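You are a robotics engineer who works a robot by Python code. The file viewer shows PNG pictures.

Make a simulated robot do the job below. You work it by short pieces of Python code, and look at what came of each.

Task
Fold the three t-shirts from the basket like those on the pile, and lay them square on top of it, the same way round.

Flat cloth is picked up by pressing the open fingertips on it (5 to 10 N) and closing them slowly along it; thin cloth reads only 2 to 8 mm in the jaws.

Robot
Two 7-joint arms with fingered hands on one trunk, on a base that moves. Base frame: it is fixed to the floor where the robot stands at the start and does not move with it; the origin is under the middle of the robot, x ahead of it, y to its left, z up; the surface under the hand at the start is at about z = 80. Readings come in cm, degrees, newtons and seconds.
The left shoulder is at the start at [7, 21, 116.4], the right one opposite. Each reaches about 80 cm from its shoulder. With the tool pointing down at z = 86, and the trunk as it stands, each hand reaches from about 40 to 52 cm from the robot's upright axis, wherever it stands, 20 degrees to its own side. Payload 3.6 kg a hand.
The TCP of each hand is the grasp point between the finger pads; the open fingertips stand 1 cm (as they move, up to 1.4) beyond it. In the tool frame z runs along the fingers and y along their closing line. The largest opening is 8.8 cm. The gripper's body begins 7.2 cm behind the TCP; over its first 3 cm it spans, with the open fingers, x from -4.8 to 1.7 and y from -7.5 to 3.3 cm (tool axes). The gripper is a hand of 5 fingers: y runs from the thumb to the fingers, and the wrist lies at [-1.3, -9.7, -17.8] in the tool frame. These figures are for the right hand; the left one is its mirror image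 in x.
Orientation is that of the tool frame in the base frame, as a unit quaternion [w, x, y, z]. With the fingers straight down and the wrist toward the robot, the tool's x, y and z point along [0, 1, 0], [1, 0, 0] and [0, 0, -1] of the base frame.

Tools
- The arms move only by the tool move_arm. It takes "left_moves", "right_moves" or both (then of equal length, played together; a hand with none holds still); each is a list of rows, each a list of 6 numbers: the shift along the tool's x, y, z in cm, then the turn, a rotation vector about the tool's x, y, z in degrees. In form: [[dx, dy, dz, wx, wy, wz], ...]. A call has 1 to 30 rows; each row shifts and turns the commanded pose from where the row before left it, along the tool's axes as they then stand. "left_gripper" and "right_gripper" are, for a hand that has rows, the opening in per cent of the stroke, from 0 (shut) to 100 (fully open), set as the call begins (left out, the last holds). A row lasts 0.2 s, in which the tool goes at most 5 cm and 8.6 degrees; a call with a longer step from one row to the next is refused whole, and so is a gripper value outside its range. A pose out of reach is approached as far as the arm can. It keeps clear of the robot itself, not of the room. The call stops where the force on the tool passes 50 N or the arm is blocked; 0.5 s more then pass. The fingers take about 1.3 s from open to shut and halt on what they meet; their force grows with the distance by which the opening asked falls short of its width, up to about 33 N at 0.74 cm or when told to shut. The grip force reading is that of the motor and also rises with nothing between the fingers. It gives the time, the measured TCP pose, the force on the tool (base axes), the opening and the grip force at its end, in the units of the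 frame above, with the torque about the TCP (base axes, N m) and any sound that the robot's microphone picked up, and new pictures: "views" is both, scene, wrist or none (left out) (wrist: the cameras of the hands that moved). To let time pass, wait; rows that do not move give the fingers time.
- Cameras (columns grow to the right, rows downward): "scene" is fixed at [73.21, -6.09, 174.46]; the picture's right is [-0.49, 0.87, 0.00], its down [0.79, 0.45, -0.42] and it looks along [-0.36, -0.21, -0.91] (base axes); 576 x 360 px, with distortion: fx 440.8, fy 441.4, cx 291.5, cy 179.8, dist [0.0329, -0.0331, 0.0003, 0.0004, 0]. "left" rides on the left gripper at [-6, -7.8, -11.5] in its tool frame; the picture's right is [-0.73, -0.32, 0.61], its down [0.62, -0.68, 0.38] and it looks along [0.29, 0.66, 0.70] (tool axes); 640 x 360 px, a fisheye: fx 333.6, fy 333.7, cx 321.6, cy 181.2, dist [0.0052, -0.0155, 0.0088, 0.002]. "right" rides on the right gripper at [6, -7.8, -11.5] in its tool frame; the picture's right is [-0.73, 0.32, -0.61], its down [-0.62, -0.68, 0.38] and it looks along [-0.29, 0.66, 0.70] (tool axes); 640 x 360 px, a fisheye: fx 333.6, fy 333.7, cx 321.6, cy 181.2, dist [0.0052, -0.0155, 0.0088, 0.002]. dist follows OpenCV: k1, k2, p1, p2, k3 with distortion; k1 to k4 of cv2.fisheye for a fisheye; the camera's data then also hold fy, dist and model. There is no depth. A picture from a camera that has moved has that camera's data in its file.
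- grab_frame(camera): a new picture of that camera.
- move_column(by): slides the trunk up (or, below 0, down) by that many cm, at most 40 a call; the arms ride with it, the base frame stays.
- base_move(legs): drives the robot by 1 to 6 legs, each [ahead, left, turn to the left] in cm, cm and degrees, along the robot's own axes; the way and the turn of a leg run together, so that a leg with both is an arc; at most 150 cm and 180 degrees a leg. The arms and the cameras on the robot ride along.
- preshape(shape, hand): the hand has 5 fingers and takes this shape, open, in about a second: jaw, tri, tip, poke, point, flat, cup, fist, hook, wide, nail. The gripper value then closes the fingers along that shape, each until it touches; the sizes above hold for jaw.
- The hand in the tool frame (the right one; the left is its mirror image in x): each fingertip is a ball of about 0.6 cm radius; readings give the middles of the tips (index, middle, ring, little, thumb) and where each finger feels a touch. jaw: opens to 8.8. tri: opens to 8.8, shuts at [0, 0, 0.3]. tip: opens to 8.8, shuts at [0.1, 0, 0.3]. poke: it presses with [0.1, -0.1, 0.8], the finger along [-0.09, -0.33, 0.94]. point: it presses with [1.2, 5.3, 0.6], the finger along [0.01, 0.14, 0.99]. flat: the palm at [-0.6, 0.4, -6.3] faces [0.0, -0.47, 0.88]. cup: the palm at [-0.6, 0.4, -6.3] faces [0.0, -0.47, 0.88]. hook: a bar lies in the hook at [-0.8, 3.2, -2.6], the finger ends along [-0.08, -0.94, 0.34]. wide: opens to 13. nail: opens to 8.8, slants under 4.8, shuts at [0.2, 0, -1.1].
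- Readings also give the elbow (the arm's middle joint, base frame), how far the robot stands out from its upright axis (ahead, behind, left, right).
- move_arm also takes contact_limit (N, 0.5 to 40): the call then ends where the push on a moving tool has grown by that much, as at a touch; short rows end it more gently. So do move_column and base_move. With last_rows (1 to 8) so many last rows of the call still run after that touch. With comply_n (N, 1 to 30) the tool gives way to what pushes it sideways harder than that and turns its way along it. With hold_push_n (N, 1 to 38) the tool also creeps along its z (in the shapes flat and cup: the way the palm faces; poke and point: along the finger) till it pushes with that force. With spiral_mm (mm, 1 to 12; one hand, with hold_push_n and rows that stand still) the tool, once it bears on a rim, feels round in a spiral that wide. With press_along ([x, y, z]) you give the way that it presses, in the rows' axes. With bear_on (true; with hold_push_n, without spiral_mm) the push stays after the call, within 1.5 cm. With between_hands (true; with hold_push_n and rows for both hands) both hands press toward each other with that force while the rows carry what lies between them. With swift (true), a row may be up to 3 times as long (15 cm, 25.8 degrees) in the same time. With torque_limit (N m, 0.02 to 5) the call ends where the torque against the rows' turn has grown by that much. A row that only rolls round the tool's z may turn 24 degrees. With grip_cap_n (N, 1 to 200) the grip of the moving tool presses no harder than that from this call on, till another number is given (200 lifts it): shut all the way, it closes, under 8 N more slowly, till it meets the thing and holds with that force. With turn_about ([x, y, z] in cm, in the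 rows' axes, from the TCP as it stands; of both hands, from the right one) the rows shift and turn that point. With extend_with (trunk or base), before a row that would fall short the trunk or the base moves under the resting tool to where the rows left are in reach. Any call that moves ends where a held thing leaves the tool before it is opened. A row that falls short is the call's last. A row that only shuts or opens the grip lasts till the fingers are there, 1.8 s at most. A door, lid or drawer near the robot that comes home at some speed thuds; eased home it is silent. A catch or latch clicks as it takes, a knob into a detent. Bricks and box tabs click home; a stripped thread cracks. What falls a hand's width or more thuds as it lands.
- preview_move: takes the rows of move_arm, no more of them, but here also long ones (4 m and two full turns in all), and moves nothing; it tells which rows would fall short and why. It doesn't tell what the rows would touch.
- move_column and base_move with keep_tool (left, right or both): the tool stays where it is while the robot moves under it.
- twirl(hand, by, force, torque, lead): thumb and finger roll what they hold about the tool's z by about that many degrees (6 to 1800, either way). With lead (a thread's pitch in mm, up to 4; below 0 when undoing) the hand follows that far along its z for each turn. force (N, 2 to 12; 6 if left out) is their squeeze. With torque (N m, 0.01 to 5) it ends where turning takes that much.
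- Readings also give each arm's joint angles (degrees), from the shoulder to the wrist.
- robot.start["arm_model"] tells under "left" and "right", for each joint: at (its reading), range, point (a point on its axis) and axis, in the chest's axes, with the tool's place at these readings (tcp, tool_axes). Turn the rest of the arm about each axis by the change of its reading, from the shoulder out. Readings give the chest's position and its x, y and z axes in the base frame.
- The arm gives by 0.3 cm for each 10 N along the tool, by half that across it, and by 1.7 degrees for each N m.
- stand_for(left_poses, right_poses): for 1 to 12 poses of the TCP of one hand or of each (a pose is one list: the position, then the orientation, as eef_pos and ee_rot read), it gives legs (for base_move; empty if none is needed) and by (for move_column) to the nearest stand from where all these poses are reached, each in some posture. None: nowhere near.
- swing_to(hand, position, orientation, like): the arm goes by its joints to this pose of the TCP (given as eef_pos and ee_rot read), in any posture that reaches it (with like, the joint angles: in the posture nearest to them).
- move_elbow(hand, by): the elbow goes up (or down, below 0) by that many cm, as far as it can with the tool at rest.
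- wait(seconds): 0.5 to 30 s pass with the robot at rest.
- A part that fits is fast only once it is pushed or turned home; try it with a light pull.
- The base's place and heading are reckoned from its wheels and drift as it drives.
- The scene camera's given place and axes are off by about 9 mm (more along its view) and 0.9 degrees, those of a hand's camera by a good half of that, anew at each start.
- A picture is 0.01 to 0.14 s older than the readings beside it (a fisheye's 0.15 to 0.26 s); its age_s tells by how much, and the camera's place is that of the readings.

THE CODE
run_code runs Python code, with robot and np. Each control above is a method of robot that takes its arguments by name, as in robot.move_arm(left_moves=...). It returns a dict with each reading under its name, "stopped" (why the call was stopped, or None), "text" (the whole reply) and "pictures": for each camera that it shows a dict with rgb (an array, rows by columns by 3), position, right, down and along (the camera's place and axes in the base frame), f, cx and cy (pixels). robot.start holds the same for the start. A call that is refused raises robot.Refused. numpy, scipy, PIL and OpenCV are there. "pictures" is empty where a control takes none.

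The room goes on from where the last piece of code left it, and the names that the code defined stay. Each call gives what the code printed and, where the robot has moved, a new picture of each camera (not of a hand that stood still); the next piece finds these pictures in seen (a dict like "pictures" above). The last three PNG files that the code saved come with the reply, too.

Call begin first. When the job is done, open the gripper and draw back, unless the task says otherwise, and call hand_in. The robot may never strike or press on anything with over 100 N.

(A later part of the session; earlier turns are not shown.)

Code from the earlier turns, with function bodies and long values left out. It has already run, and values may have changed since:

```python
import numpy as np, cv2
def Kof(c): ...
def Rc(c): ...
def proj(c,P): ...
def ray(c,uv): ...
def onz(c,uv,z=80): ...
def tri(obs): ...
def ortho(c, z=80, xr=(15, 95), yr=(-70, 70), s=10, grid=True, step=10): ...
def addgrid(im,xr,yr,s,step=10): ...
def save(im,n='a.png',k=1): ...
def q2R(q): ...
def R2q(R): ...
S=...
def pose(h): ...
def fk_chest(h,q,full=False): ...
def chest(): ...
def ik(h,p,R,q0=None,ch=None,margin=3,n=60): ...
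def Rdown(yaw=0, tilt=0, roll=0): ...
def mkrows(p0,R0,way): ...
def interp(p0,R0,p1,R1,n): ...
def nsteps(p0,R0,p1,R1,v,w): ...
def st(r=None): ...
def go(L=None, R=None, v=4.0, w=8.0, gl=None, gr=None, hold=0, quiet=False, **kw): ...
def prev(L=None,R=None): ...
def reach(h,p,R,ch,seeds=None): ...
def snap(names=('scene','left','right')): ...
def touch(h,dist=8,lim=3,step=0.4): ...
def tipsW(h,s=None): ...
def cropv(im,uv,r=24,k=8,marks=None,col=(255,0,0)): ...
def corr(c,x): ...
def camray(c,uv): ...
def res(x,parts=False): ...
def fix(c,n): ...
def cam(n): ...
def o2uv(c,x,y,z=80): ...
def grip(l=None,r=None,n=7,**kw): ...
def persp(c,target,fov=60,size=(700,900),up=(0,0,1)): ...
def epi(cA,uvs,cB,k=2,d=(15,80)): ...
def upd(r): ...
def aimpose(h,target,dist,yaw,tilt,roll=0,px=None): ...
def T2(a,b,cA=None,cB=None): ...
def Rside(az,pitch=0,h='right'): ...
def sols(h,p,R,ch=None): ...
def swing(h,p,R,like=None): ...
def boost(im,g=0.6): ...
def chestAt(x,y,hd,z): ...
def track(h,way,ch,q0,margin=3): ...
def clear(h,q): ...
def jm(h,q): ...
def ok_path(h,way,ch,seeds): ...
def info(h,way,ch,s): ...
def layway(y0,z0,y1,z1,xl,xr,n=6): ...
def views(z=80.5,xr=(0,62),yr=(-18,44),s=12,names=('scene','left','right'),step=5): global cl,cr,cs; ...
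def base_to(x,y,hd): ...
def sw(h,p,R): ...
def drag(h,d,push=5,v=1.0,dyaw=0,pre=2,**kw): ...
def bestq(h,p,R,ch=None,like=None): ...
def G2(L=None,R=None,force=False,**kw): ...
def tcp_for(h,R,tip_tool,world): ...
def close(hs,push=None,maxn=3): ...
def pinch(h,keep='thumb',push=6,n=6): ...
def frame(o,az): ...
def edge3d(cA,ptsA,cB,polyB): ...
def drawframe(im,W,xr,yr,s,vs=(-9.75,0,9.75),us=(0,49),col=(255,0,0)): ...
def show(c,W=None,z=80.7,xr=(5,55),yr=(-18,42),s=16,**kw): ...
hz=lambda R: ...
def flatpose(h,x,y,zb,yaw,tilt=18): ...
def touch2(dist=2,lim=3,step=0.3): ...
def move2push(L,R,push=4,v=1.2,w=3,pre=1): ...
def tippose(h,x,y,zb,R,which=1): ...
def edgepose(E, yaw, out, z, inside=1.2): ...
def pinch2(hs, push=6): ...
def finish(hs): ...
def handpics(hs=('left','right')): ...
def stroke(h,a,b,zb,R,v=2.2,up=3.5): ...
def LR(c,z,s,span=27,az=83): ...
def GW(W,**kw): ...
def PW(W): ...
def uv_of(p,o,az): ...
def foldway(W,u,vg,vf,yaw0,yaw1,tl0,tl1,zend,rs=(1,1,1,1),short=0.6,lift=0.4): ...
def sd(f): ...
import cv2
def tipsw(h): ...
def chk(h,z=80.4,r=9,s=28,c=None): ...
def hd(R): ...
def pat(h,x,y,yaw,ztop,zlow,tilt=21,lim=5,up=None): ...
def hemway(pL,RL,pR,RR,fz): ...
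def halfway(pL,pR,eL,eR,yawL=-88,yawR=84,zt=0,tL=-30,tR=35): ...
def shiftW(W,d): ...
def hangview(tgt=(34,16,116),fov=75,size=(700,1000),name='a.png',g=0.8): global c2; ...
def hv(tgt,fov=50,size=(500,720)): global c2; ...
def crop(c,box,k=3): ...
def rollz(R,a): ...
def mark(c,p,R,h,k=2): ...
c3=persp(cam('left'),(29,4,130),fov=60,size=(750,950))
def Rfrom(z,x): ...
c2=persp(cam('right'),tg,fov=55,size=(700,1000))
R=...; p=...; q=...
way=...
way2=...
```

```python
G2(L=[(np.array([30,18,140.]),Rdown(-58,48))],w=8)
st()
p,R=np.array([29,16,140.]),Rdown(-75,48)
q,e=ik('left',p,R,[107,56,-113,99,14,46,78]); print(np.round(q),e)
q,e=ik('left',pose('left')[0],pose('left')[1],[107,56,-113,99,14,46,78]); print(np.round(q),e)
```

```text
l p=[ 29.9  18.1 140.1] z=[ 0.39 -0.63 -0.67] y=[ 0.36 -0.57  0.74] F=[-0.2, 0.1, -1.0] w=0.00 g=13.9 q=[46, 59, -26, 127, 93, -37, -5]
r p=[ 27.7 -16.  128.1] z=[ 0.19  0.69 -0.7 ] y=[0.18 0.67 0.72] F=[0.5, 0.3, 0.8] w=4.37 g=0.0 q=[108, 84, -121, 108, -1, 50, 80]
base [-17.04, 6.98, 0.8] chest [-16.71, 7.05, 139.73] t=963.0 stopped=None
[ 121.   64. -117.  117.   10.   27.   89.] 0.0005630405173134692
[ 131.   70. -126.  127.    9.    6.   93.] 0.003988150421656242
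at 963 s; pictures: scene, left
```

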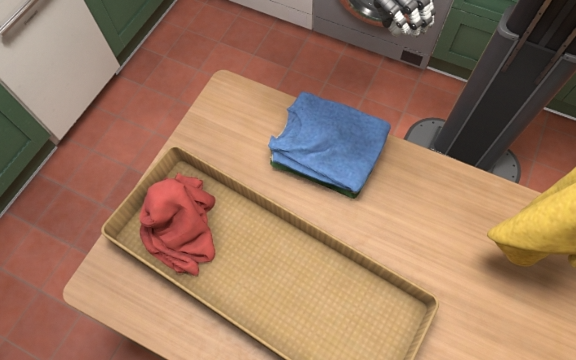

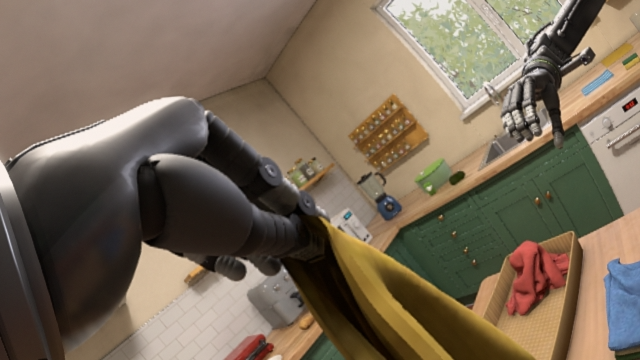

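```python
upd(robot.move_elbow(hand='left',by=14)); st()
swing('left',np.array([29,17,141.]),Rdown(-72,48),like=[110,66,-108,119,10,24,85]); st()
way2=[(np.array([27,15,140.]),Rdown(-100,44,0))]+way2
print(prev(L=way2).split('fingertips')[0])
```

```text
l p=[ 29.9  18.1 140.1] z=[ 0.39 -0.63 -0.67] y=[ 0.36 -0.57  0.74] F=[0.3, -0.6, -0.2] w=0.00 g=13.4 q=[111, 74, -102, 127, 132, -10, -33]
r p=[ 27.7 -16.  128.1] z=[ 0.19  0.69 -0.7 ] y=[0.18 0.67 0.72] F=[-0.5, -1.6, -0.4] w=4.37 g=0.0 q=[105, 84, -117, 108, -2, 50, 80]
base [-17.04, 6.99, 0.8] chest [-16.73, 7.18, 139.5] t=968.5 stopped=None
Traceback (most recent call last):
  File "code210", line 2, in <module>
    swing('left',np.array([29,17,141.]),Rdown(-72,48),like=[110,66,-108,119,10,24,85]); st()
    ~~~~~^^^^^^^^^^^^^^^^^^^^^^^^^^^^^^^^^^^^^^^^^^^^^^^^^^^^^^^^^^^^^^^^^^^^^^^^^^^^^
  File "code35", line 5, in swing
    return upd(robot.swing_to(**a))
               ~~~~~~~~~~~~~~^^^^^
Refused: it found no way there; nothing moved
at 969 s; pictures: scene
```

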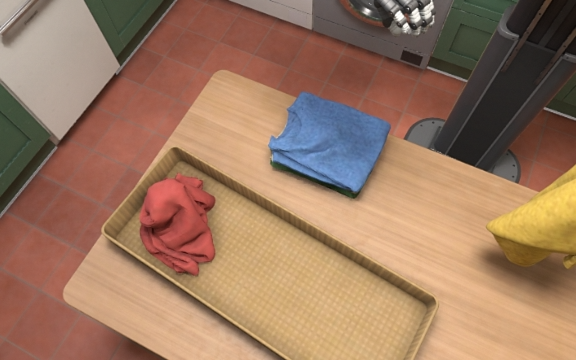

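```python
G2(L=[(np.array([32,19,140.]),Rdown(-35,52))],w=6); st()
upd(robot.move_elbow(hand='left',by=9)); st()
G2(L=[(np.array([30,17,140.]),Rdown(-58,48)),(np.array([28,16,140.]),Rdown(-80,46))],w=6); st()
print(prev(L=way2).split('fingertips')[0])
```

```text
l p=[ 32.  19. 140.] z=[ 0.65 -0.45 -0.61] y=[ 0.5  -0.35  0.79] F=[0.3, -0.3, 0.0] w=0.00 g=14.2 q=[149, 61, -147, 138, 161, 31, -51]
r p=[ 27.7 -16.  128.1] z=[ 0.19  0.69 -0.7 ] y=[0.18 0.67 0.72] F=[0.2, 0.2, -0.1] w=4.37 g=0.1 q=[105, 84, -117, 108, -2, 50, 80]
base [-17.04, 6.99, 0.8] chest [-16.73, 6.93, 139.67] t=969.9 stopped=None
l p=[ 32.1  19.  140. ] z=[ 0.64 -0.46 -0.61] y=[ 0.5  -0.35  0.79] F=[0.2, 0.1, -0.9] w=0.00 g=13.8 q=[149, 61, -147, 138, 161, 31, -51]
r p=[ 27.7 -16.  128.1] z=[ 0.19  0.69 -0.7 ] y=[0.18 0.67 0.72] F=[0.0, -0.3, 0.7] w=4.37 g=0.0 q=[105, 84, -117, 108, -2, 50, 80]
base [-17.04, 6.99, 0.8] chest [-16.72, 6.96, 139.67] t=970.5 stopped=None
l p=[ 27.9  16.  140.1] z=[ 0.13 -0.71 -0.69] y=[ 0.12 -0.68  0.72] F=[0.3, -0.6, -0.7] w=0.00 g=14.2 q=[84, 66, -71, 116, 152, -36, -57]
r p=[ 27.7 -16.  128.1] z=[ 0.19  0.69 -0.7 ] y=[0.18 0.67 0.72] F=[0.1, 0.4, -0.5] w=4.37 g=0.1 q=[106, 84, -118, 108, -2, 50, 80]
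base [-17.04, 6.99, 0.8] chest [-16.73, 6.9, 139.41] t=973.2 stopped=None
left hand would fall short: row 5 (row 5: joint 6, 7 at its end (1 is at the shoulder); short by 0.3 cm and 9.0 degrees; another posture of the arm reaches the last pose; with extend_with the robot looks for a place from which the rows are in reach)
left
at 973 s; pictures: scene, left
```

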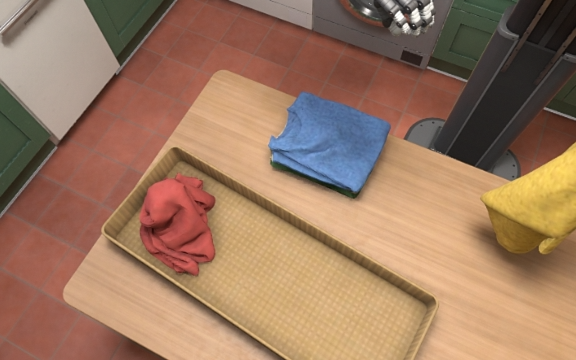

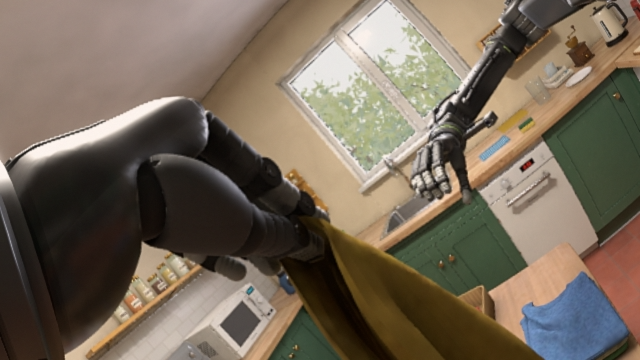

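```python
way2=way2[:-1]+[(np.array([25,13,139.5]),Rdown(-255,-62,-18)),(np.array([25,13,139.5]),Rdown(-275,-58,-32))]
print(prev(L=way2).split('fingertips')[0])
G2(L=way2,w=7.5)
upd(robot.wait(seconds=1))
G=pose('left')[0]; tg=(25,12,119)
c2=persp(cam('right'),tg,fov=50,size=(700,1000)); cs=persp(cam('scene'),(25,10,116),fov=28,size=(700,1000))
save(np.hstack([boost(c2['rgb'],0.9),boost(cs['rgb'],0.9)]),'a.png'); st()
```

```text
every row is in reach
left 
l p=[ 25.   13.  139.4] z=[ 0.47 -0.76 -0.45] y=[ 0.04  0.53 -0.85] F=[0.4, -0.5, -0.3] w=0.00 g=14.0 q=[134, 47, -103, 130, 104, -66, -167]
r p=[ 27.7 -16.  128.1] z=[ 0.19  0.69 -0.7 ] y=[0.18 0.67 0.72] F=[-0.1, 0.3, -0.3] w=4.37 g=0.0 q=[105, 84, -118, 108, -1, 50, 80]
base [-17.04, 6.99, 0.8] chest [-16.61, 7.02, 139.8] t=984.4 stopped=None
at 984 s; pictures: scene, left, a.png
```

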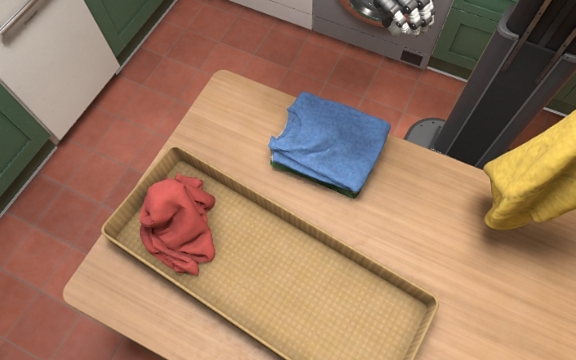

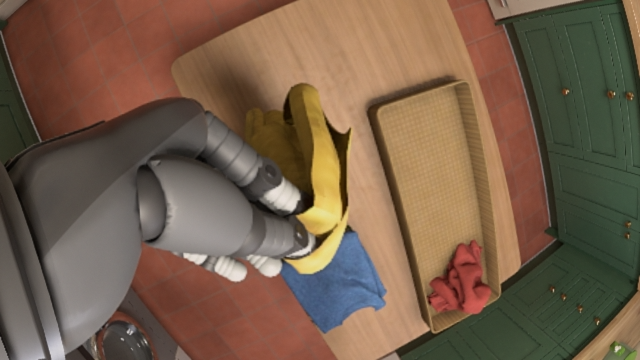

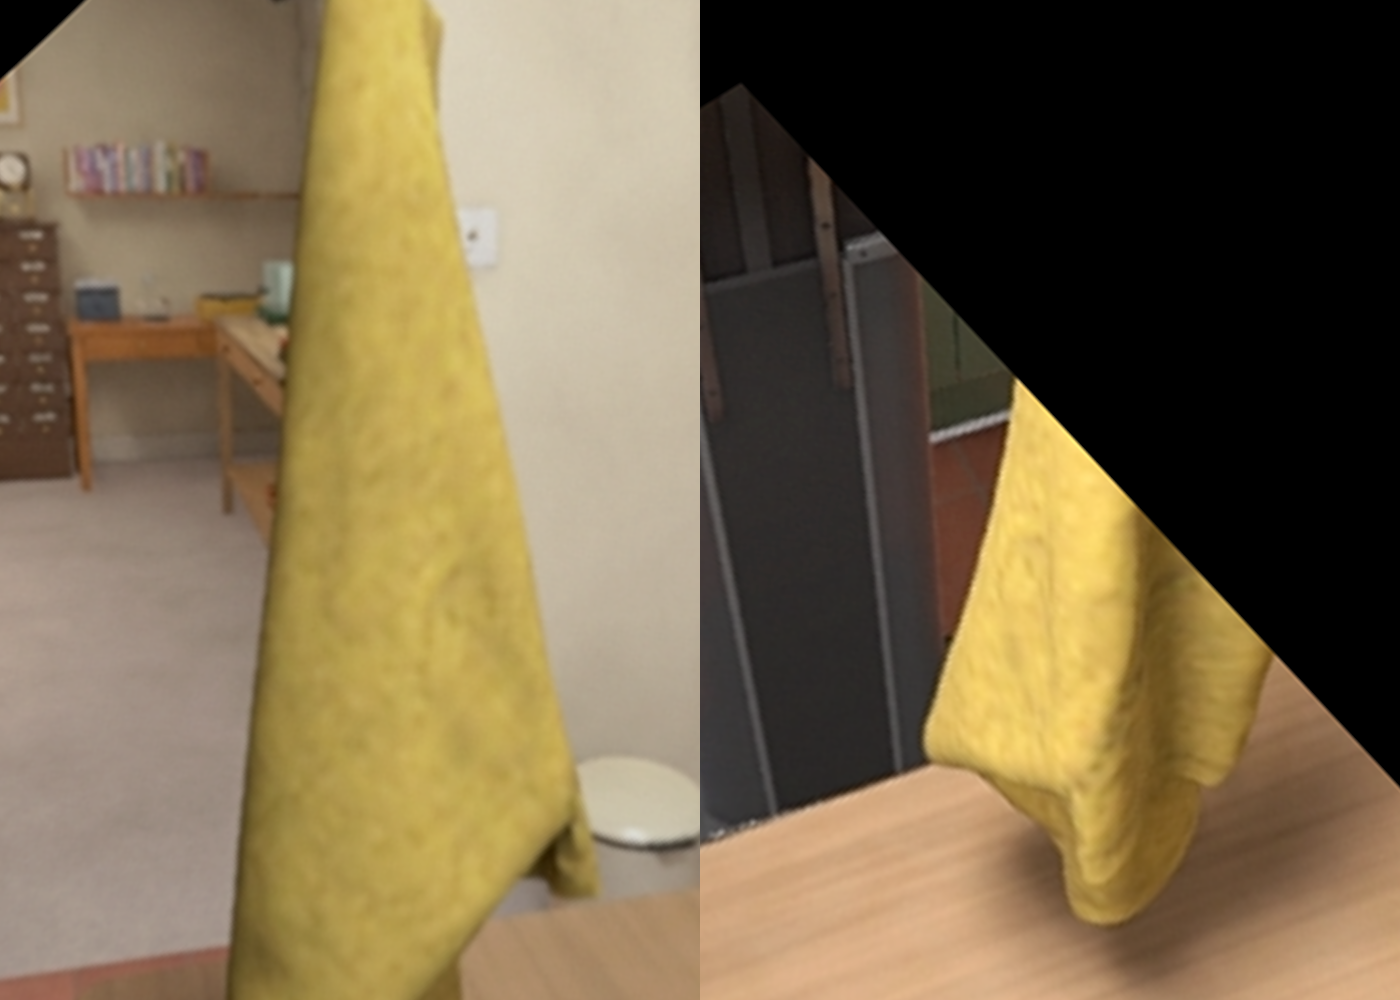

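```python
p,R=pose('left')
G2(L=[(p+[1,0,7],R)],v=2.5)
upd(robot.wait(seconds=2))
G=pose('left')[0]; tg=(25,12,116)
c2=persp(cam('right'),tg,fov=62,size=(700,1100)); cs=persp(cam('scene'),(25,10,116),fov=28,size=(700,1100))
save(np.hstack([boost(c2['rgb'],0.9),boost(cs['rgb'],0.9)]),'a.png'); st()
```

```text
l p=[ 26.   12.9 146.4] z=[ 0.46 -0.76 -0.45] y=[ 0.05  0.53 -0.85] F=[-0.3, -0.4, -0.2] w=0.00 g=14.0 q=[128, 45, -86, 120, 109, -80, -172]
r p=[ 27.7 -16.  128.1] z=[ 0.19  0.69 -0.7 ] y=[0.18 0.67 0.72] F=[-0.2, -0.2, -0.9] w=4.37 g=0.0 q=[105, 84, -118, 108, -1, 50, 80]
base [-17.04, 6.99, 0.8] chest [-16.6, 7.02, 139.81] t=987.7 stopped=None
at 988 s; pictures: scene, left, a.png
```

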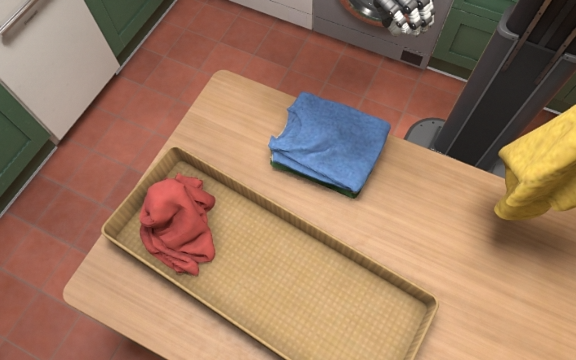

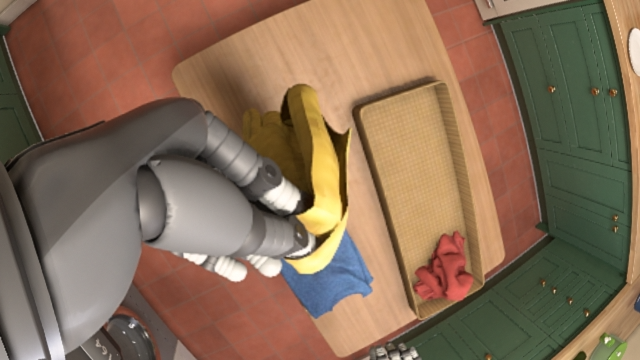

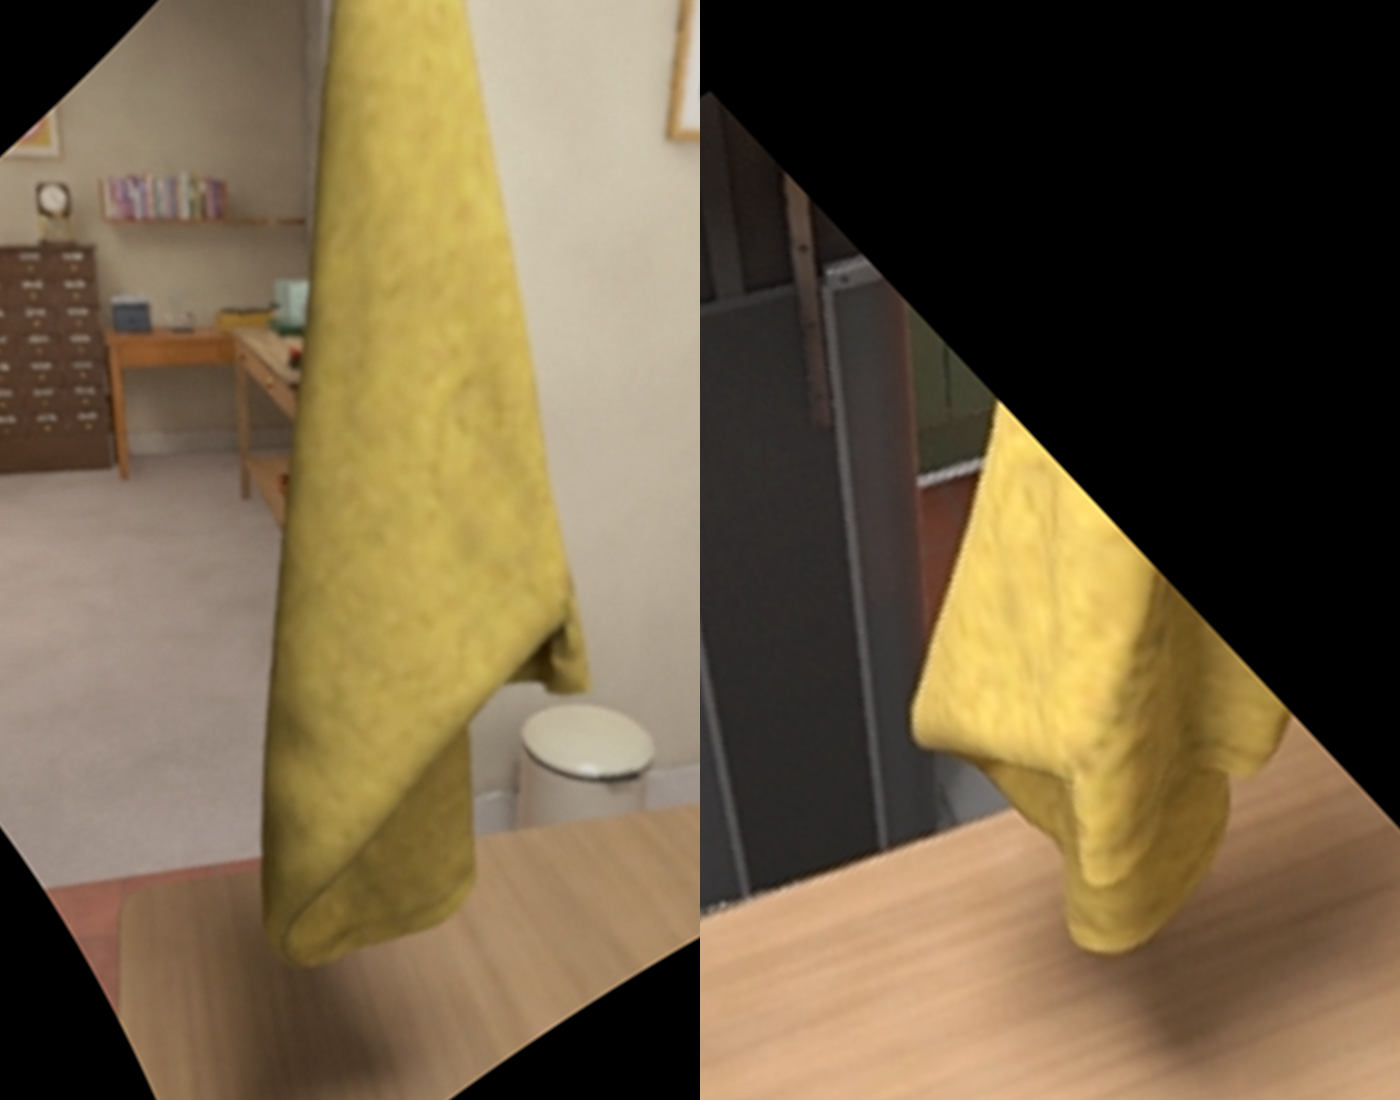

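```python
way3=[(np.array([25,13,142.]),Rdown(-255,-62,-18))]+way2[:-2][::-1]+[(np.array([29,16,140.]),Rdown(-65,52))]
print(prev(L=way3).split('fingertips')[0])
G2(L=way3,w=8)
upd(robot.move_elbow(hand='left',by=-8)); st()
way4=[(np.array([35,16,140.]),Rdown(-25,56)),(np.array([38,14,139.]),Rdown(0,58))]
print(prev(L=way4).split('fingertips')[0])
G2(L=way4,w=7)
upd(robot.wait(seconds=1))
tg=(36,14,116)
c2=persp(cam('right'),tg,fov=55,size=(700,1100)); save(boost(c2['rgb'],0.9),'a.png'); st()
```

```text
every row is in reach
left 
l p=[ 29.   16.2 140. ] z=[ 0.34 -0.72 -0.61] y=[ 0.26 -0.55  0.79] F=[-0.1, 0.3, -0.8] w=0.00 g=14.5 q=[50, 61, -34, 126, 108, -29, -21]
r p=[ 27.7 -16.  128.1] z=[ 0.19  0.69 -0.7 ] y=[0.18 0.67 0.72] F=[0.2, -0.2, 1.2] w=4.37 g=0.1 q=[110, 84, -122, 108, -1, 50, 80]
base [-17.04, 6.99, 0.8] chest [-16.63, 6.98, 139.53] t=996.0 stopped=None
every row is in reach
left 
l p=[ 37.8  14.  138.9] z=[ 0.85 -0.   -0.53] y=[ 0.53 -0.01  0.85] F=[-0.1, 0.1, 0.2] w=0.00 g=14.3 q=[42, 15, -40, 130, -23, -80, 40]
r p=[ 27.8 -16.1 128.1] z=[ 0.19  0.69 -0.7 ] y=[0.18 0.67 0.72] F=[-1.0, -0.2, -0.5] w=4.37 g=0.1 q=[109, 84, -122, 108, -1, 50, 79]
base [-17.04, 6.98, 0.8] chest [-16.79, 6.8, 139.63] t=1000.0 stopped=None
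at 1000 s; pictures: scene, left, a.png
```

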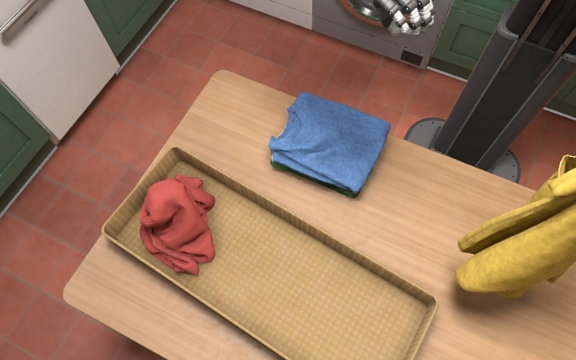

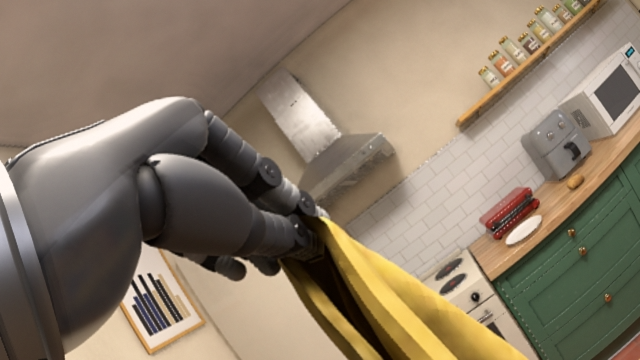

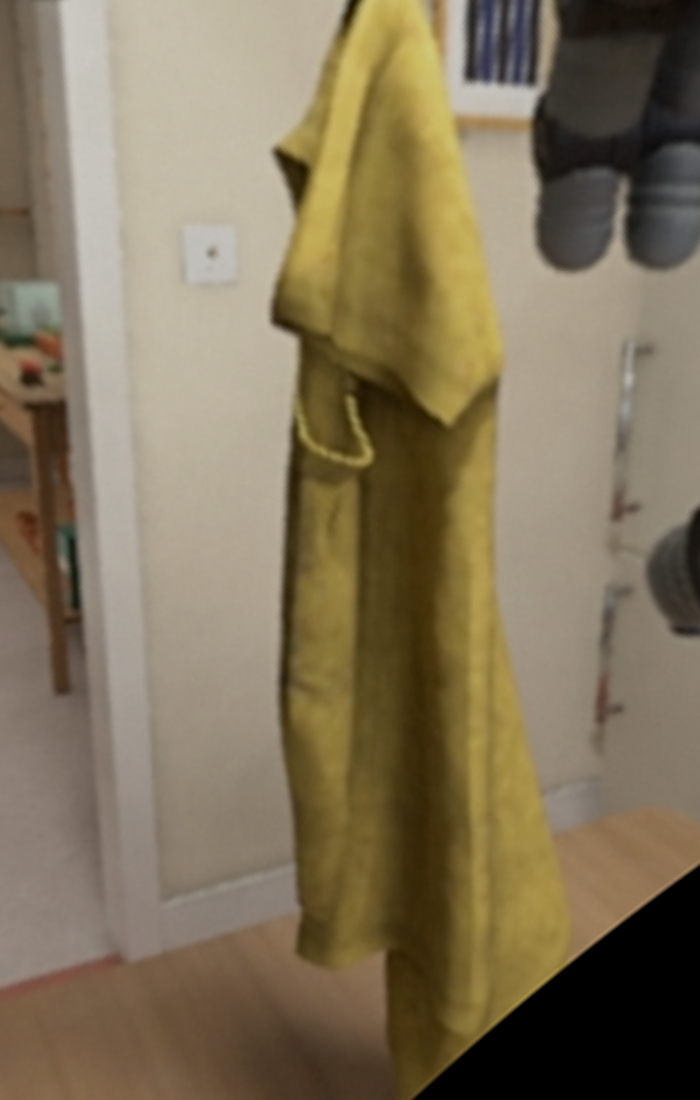

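```python
G=pose('left')[0]; tg=(34,11,116)
p,R=aimpose('right',tg,27,62,45); print(p,prev(R=[(p,R)]).split('\n')[0])
G2(R=[(p,R)],gr=40)
c2=persp(cam('right'),tg,fov=55,size=(700,950))
p,R=aimpose('right',tg,27,98,45); print(p,prev(R=[(p,R)]).split('\n')[0])
G2(R=[(p,R)])
c3=persp(cam('right'),tg,fov=55,size=(700,950))
save(boost(c2['rgb'],0.8),'a.png'); save(boost(c3['rgb'],0.8),'b.png'); print(c2['position'],c3['position']); st()
```

```text
[ 33.04688128  -2.49722599 121.64715243] every row is in reach
[ 41.16238114  -0.47971433 121.64715243] every row is in reach
[ 21.84066116 -11.82829654 123.73187663] [ 37.49929629 -14.72136948 123.79249087]
l p=[ 37.9  14.  139. ] z=[ 0.85  0.   -0.53] y=[ 0.53 -0.    0.85] F=[-0.2, 0.5, -0.1] w=0.00 g=14.1 q=[42, 15, -40, 131, -23, -80, 40]
r p=[ 41.4  -0.4 121.6] z=[-0.1   0.7  -0.71] y=[-0.09  0.7   0.71] F=[0.5, -1.1, 0.3] w=3.49 g=0.0 q=[89, 30, -116, 53, 13, 75, 69]
base [-17.04, 6.99, 0.8] chest [-16.58, 7.03, 139.84] t=1005.9 stopped=None
at 1006 s; pictures: scene, right, a.png, b.png
```

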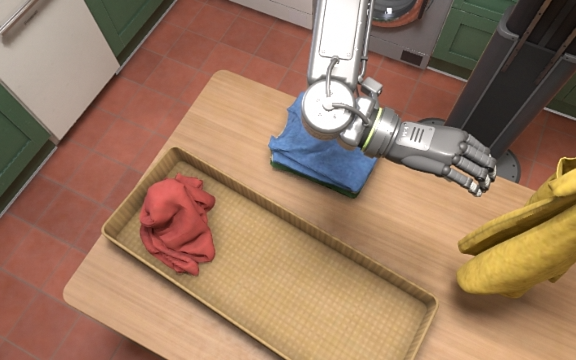

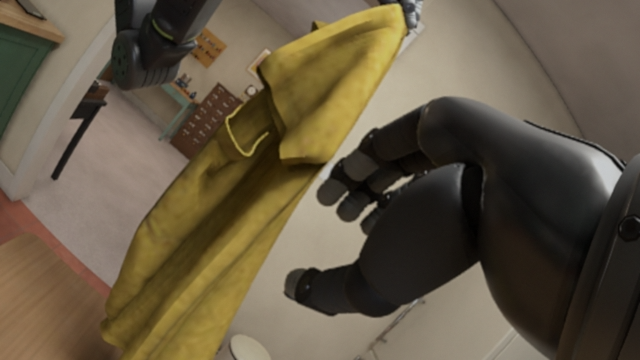

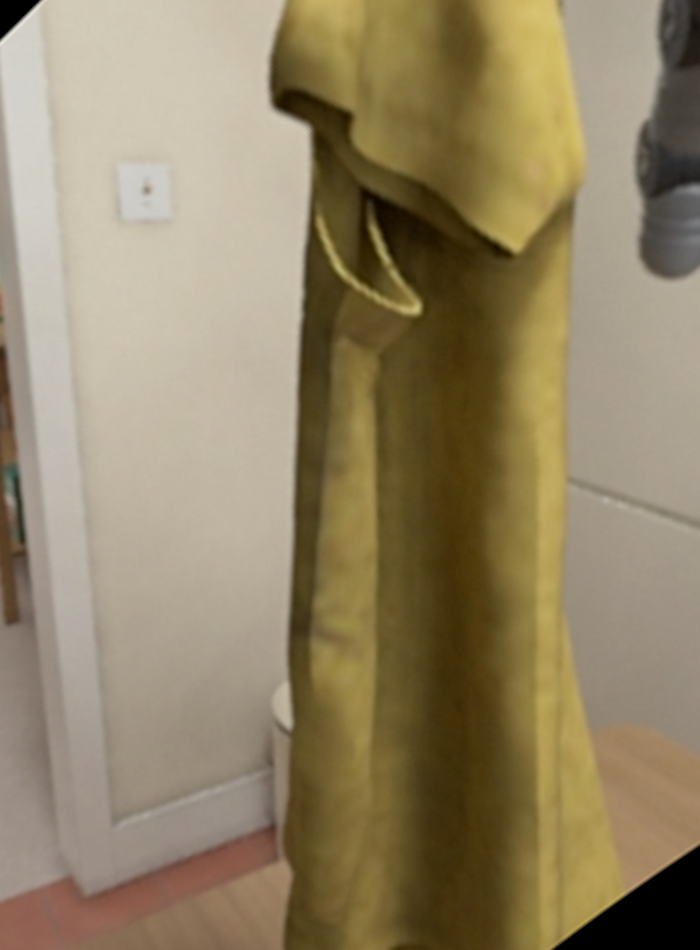

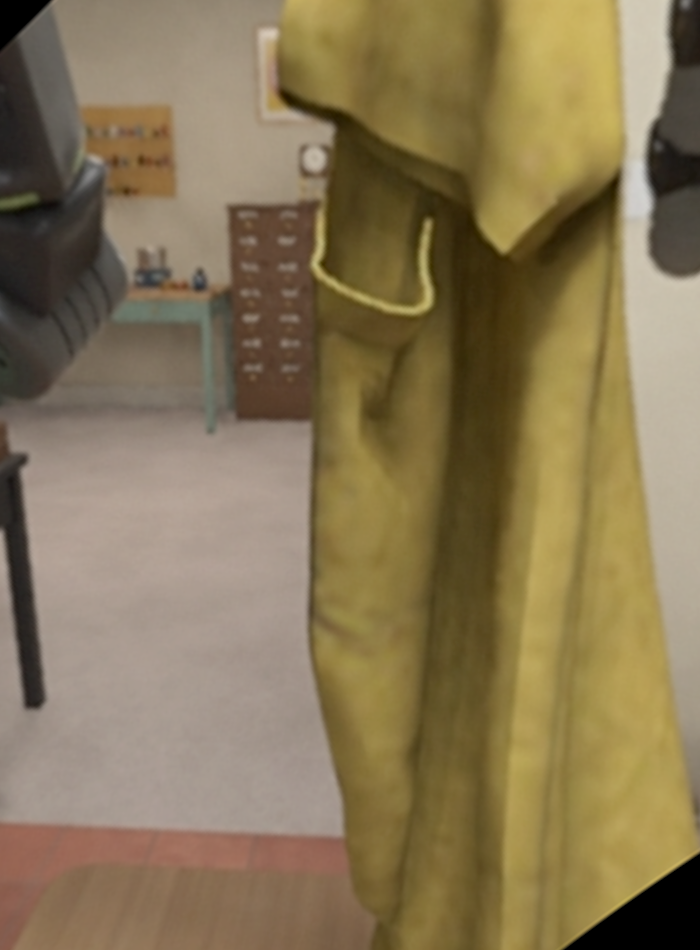

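```python
print('collar'); T2((420,310),(428,305)); T2((345,280),(318,265)); T2((378,350),(398,348))
print('shoulder pt'); T2((315,630),(315,618)); T2((352,645),(372,640)); T2((335,465),(325,485))
print('sleeve corner'); T2((515,252),(508,255)); T2((275,100),(282,95))
print('side seam'); T2((555,400),(603,400)); 
for az in (55,65,75):
    R=Rside(az,10)
    for back in (0,9):
        p=np.array([33.5,13,112.])-R[:,2]*back
        q=bestq('right',p,R); print(az,back,None if q is None else np.round(q))
print(S['left_elbow'])
```

```text
collar
[ 36.2  10.8 120.9] d=18.4 [array([-0. , -5.4]), array([-0.4,  5.6])]
[ 33.3   9.9 122. ] d=18.0 [array([-0. , -7.6]), array([-0.3,  7.5])]
[ 35.3  11.7 119.6] d=19.6 [array([-0.1, -3.1]), array([-0.2,  3.2])]
shoulder pt
[ 32.9  11.2 111.2] d=28.3 [array([-0.1, -0.7]), array([-0.1,  0.6])]
[ 34.6  12.  110. ] d=29.2 [array([-0.5, -3.8]), array([-0.6,  3.8])]
[ 33.3  10.6 116.2] d=23.5 [array([ 1.6, 11.8]), array([  0.6, -11.7])]
sleeve corner
[ 38.3   9.2 122.4] d=17.2 [array([ 0. , -1.8]), array([-0.1,  2. ])]
[ 32.1  11.5 126.4] d=14.0 [array([ 0.1, -6. ]), array([0.3, 5.7])]
side seam
[ 41.   10.3 118.2] d=21.3 [array([  0.1, -14.3]), array([-2.4, 16.5])]
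55 0 [-11. -17. -20. 107. -10. -20.  74.]
55 9 [-21.  -8. -16. 124.   6. -24.  64.]
65 0 [ -4.  -3. -24. 107.   5. -23.  74.]
65 9 [-13.   6. -17. 122.  21. -27.  66.]
75 0 [  4.   9. -30. 106.  21. -22.  73.]
75 9 [ -3.  21. -22. 117.  38. -24.  65.]
[11.76, 34.34, 118.86]
at 1006 s; pictures: none, as the robot has not moved
```

```python
Rg=Rside(78,10); eg=np.array([33.6,11.3,112.2]); pg=eg+Rg[:,2]*2.2; pre=pg-Rg[:,2]*10
G2(R=[(np.array([36,-9,120.]),Rdown(80,48))])
swing('right',pre-Rg[:,2]*3,Rg,like=[-3,21,-22,117,38,-24,65])
G2(R=[(pre,Rg)],gr=46)
c4=cam('right'); im=mark(c4,pg,Rg,'right')
for P in (np.array([32.9,11.2,111.2]),np.array([34.6,12,110.])):
    u=np.ravel(proj(c4,P))*2; cv2.drawMarker(im,(int(u[0]),int(u[1])),(0,255,0),cv2.MARKER_CROSS,14,2)
save(im,'a.png'); st()
```

```text
l p=[ 37.9  14.  139. ] z=[ 0.85  0.   -0.53] y=[ 0.53 -0.    0.85] F=[-0.2, 0.1, -0.7] w=0.00 g=14.0 q=[42, 14, -40, 130, -23, -80, 40]
r p=[ 31.9   3.8 113.4] z=[ 0.21  0.96 -0.17] y=[ 0.98 -0.21 -0.  ] F=[-0.6, -0.1, -0.6] w=3.94 g=0.0 q=[3, 30, -29, 114, 37, -18, 75]
base [-17.04, 6.99, 0.8] chest [-16.76, 7.04, 139.86] t=1012.1 stopped=None
at 1012 s; pictures: scene, right, a.png
```

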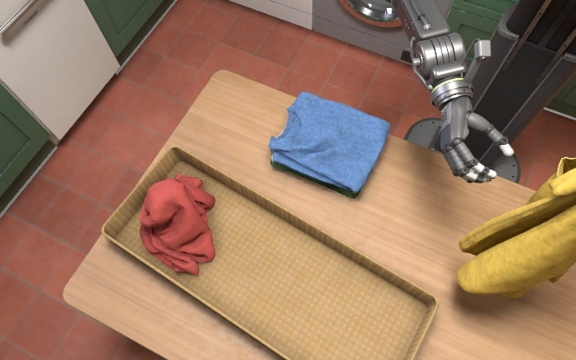

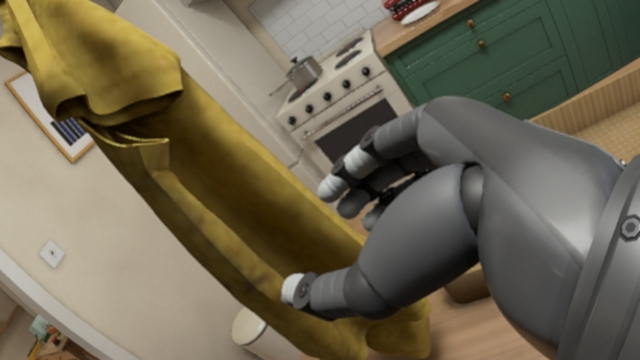

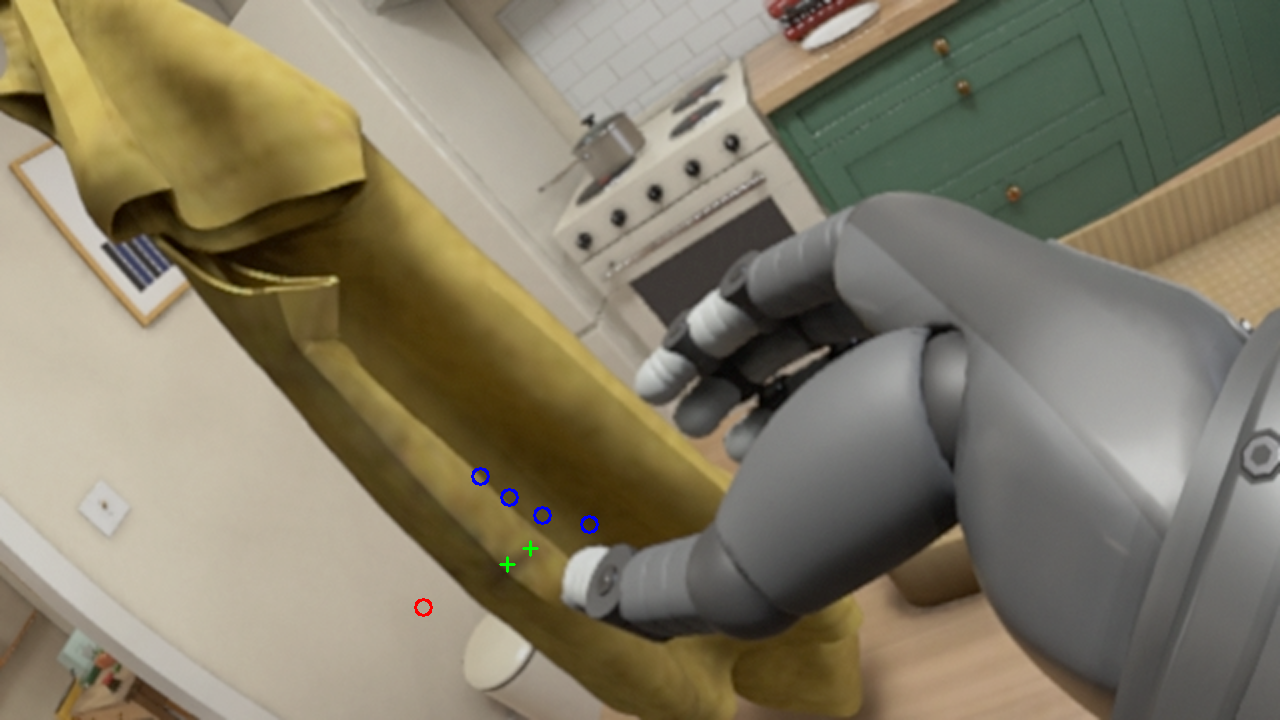

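```python
pg=eg+np.array([0.4,0,0.4])+Rg[:,2]*2.4
G2(R=[(pg,Rg)],v=2)
a=cam('right')['rgb']
grip(r=0,n=8,grip_cap_n=14)
b=cam('right')['rgb']
p,R=pose('right')
G2(R=[(p+[-0.5,-3,2],R)],v=1)
st()
save(boost(np.vstack([a,b,cam('right')['rgb']]),0.75),'a.png',1.3)
```

```text
l p=[ 37.8  14.  139. ] z=[ 0.85  0.   -0.53] y=[ 0.53 -0.01  0.85] F=[0.1, -0.2, -0.2] w=0.00 g=14.4 q=[42, 14, -40, 130, -23, -80, 40]
r p=[ 34.   10.6 114.2] z=[ 0.2   0.96 -0.18] y=[ 0.98 -0.2   0.  ] F=[-0.7, -0.2, 0.3] w=0.00 g=13.7 q=[9, 17, -32, 109, 29, -25, 75]
base [-17.04, 6.99, 0.8] chest [-16.72, 6.96, 139.59] t=1018.8 stopped=None
at 1019 s; pictures: scene, right, a.png
```

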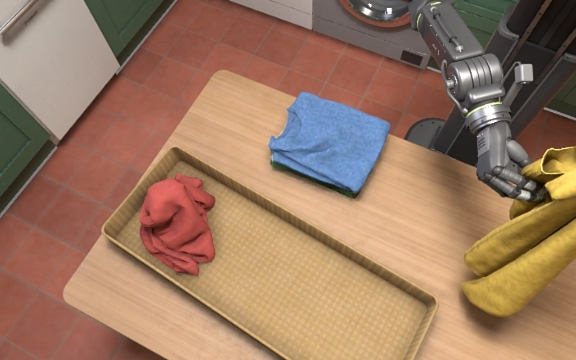

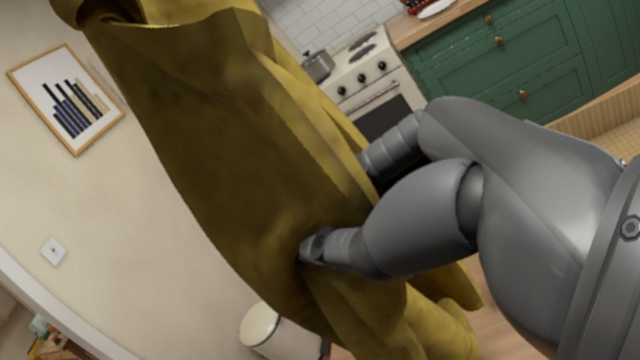

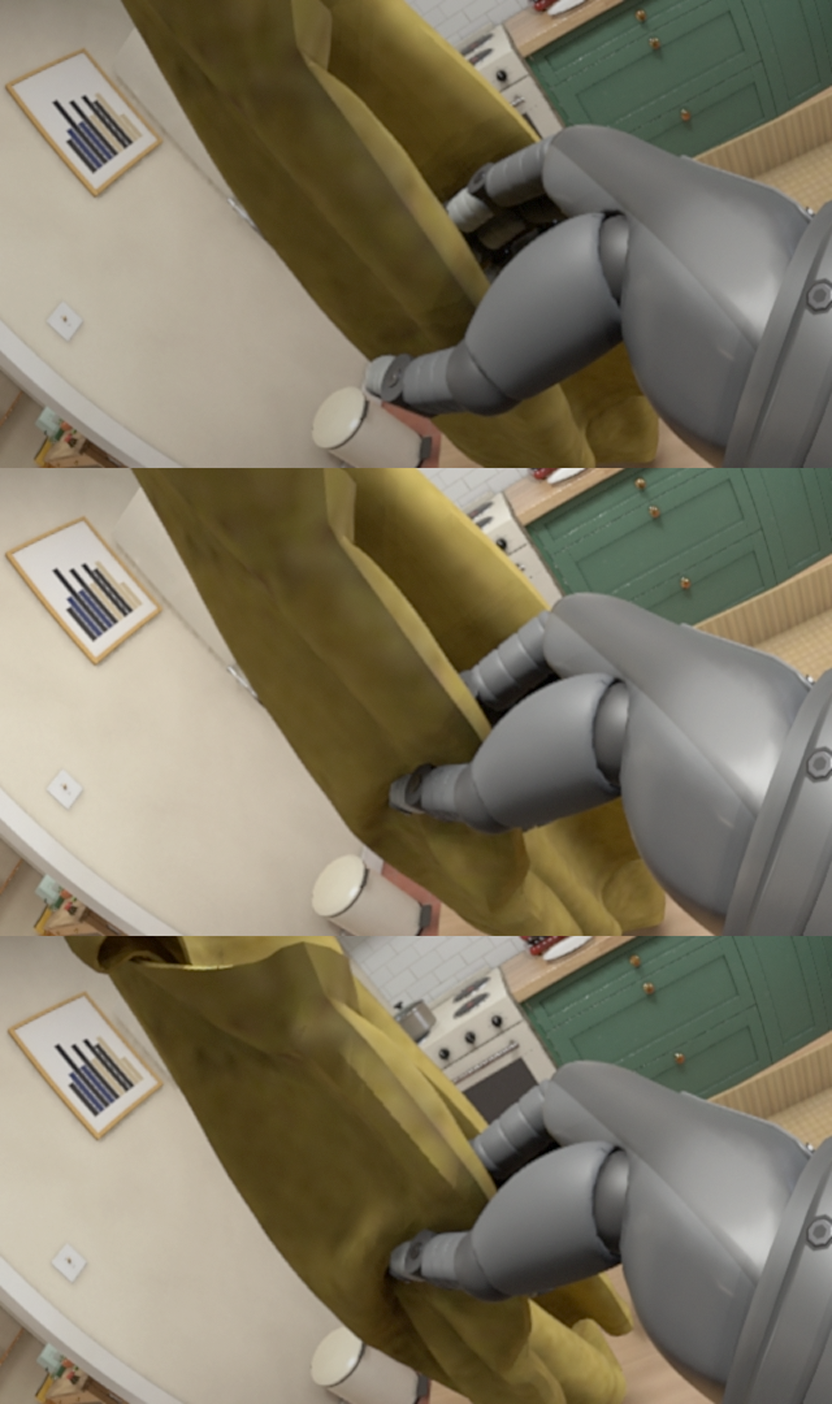

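```python
RL=pose('left')[1]
Wy=[((np.array([38,19,139.]),RL),(np.array([36.5,7,118.]),Rdown(-8,10,-65))),
    ((np.array([38,20,139.]),RL),(np.array([37.5,-1,127.]),Rdown(0,28,-42))),
    ((np.array([38,20,139.]),RL),(np.array([38,-4,139.]),Rdown(5,48,-15)))]
PW(Wy)
GW(Wy,v=3,w=6)
st()
cs=persp(cam('scene'),(38,4,120),fov=40,size=(900,900)); save(cs['rgb'],'a.png')
```

```text
right hand would fall short: row 1, 2, 3 (row 1: the arm would meet the other arm; short by 2.4 cm and 61.0 degrees; the last pose is in reach with the trunk moved by -5.0 cm; with extend_with the robot looks for a place from which the rows are in reach)
left 
Traceback (most recent call last):
  File "code219", line 6, in <module>
    GW(Wy,v=3,w=6)
    ~~^^^^^^^^^^^^
  File "code106", line 5, in GW
    def GW(W,**kw): return G2(L=[w[0] for w in W],R=[w[1] for w in W],**kw)
                           ~~^^^^^^^^^^^^^^^^^^^^^^^^^^^^^^^^^^^^^^^^^^^^^^
  File "code50", line 25, in G2
    if not tx.startswith('every') and not force: raise RuntimeError('\n'.join(l for l in tx.split('\n') if 'fingertips' not in l))
                                                 ^^^^^^^^^^^^^^^^^^^^^^^^^^^^^^^^^^^^^^^^^^^^^^^^^^^^^^^^^^^^^^^^^^^^^^^^^^^^^^^^^
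RuntimeError: right hand would fall short: row 1, 2, 3 (row 1: the arm would meet the other arm; short by 2.4 cm and 61.0 degrees; the last pose is in reach with the trunk moved by -5.0 cm; with extend_with the robot looks for a place from which the rows are in reach)
at 1021 s; pictures: scene
```

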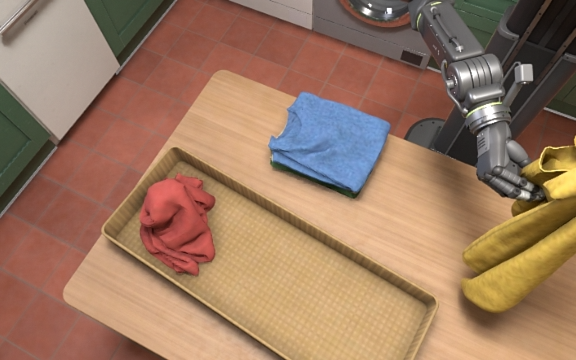

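```python
Wy=[((np.array([38,17,139.]),RL),(np.array([35,1,119.]),Rdown(-12,0,-72))),
    ((np.array([38,20,139.]),RL),(np.array([37,-3,128.]),Rdown(-3,22,-50))),
    ((np.array([38,20,139.]),RL),(np.array([38,-5,136.]),Rdown(5,42,-25)))]
PW(Wy)
Wy2=[((np.array([38,17,139.]),RL),(np.array([35,0,120.]),Rdown(-12,0,-75))),
    ((np.array([38,19,139.]),RL),(np.array([37,-5,130.]),Rdown(0,25,-55))),
    ((np.array([38,19,139.]),RL),(np.array([39,-6,138.]),Rdown(12,50,-25)))]
PW(Wy2)
```

```text
right hand would fall short: row 1, 2, 3 (row 1: the arm would meet the other arm; short by 4.8 cm and 67.0 degrees; the last pose is in reach with the trunk moved by -5.0 cm; with extend_with the robot looks for a place from which the rows are in reach)
left 
right hand would fall short: row 1, 2, 3 (row 1: the arm would meet the other arm; short by 5.7 cm and 71.0 degrees; another posture of the arm reaches the last pose; with extend_with the robot looks for a place from which the rows are in reach)
left
at 1021 s; pictures: scene
```

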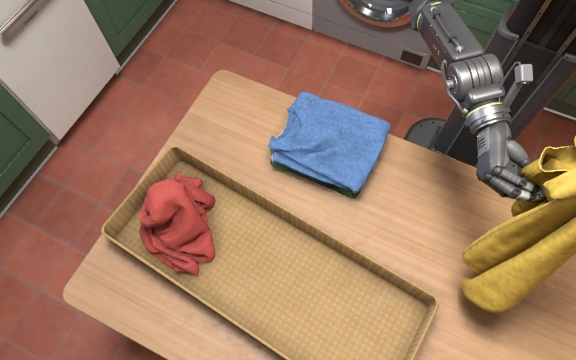

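```python
Wy=[((np.array([38,17,139.]),RL),(np.array([35,1,119.]),Rdown(-12,0,72))),
    ((np.array([38,20,139.]),RL),(np.array([37,-3,128.]),Rdown(-3,22,50))),
    ((np.array([38,20,139.]),RL),(np.array([38,-5,138.]),Rdown(0,45,28)))]
PW(Wy)
GW(Wy,v=3,w=6)
st()
cs=persp(cam('scene'),(38,4,120),fov=40,size=(900,900)); save(cs['rgb'],'a.png')
```

```text
every row is in reach
left 
l p=[ 38.1  19.8 138.9] z=[ 0.85  0.   -0.53] y=[ 0.53 -0.    0.85] F=[-0.6, -0.7, 0.0] w=0.00 g=14.0 q=[35, 17, -27, 134, -15, -74, 32]
r p=[ 38.   -5.2 137.9] z=[ 0.63  0.47 -0.62] y=[ 0.71 -0.01  0.71] F=[-0.2, 1.7, -1.1] w=0.00 g=14.1 q=[42, 46, -28, 132, 24, -57, 60]
base [-17.04, 6.99, 0.8] chest [-16.74, 7.04, 139.67] t=1024.9 stopped=None
at 1025 s; pictures: scene, right, left, a.png
```

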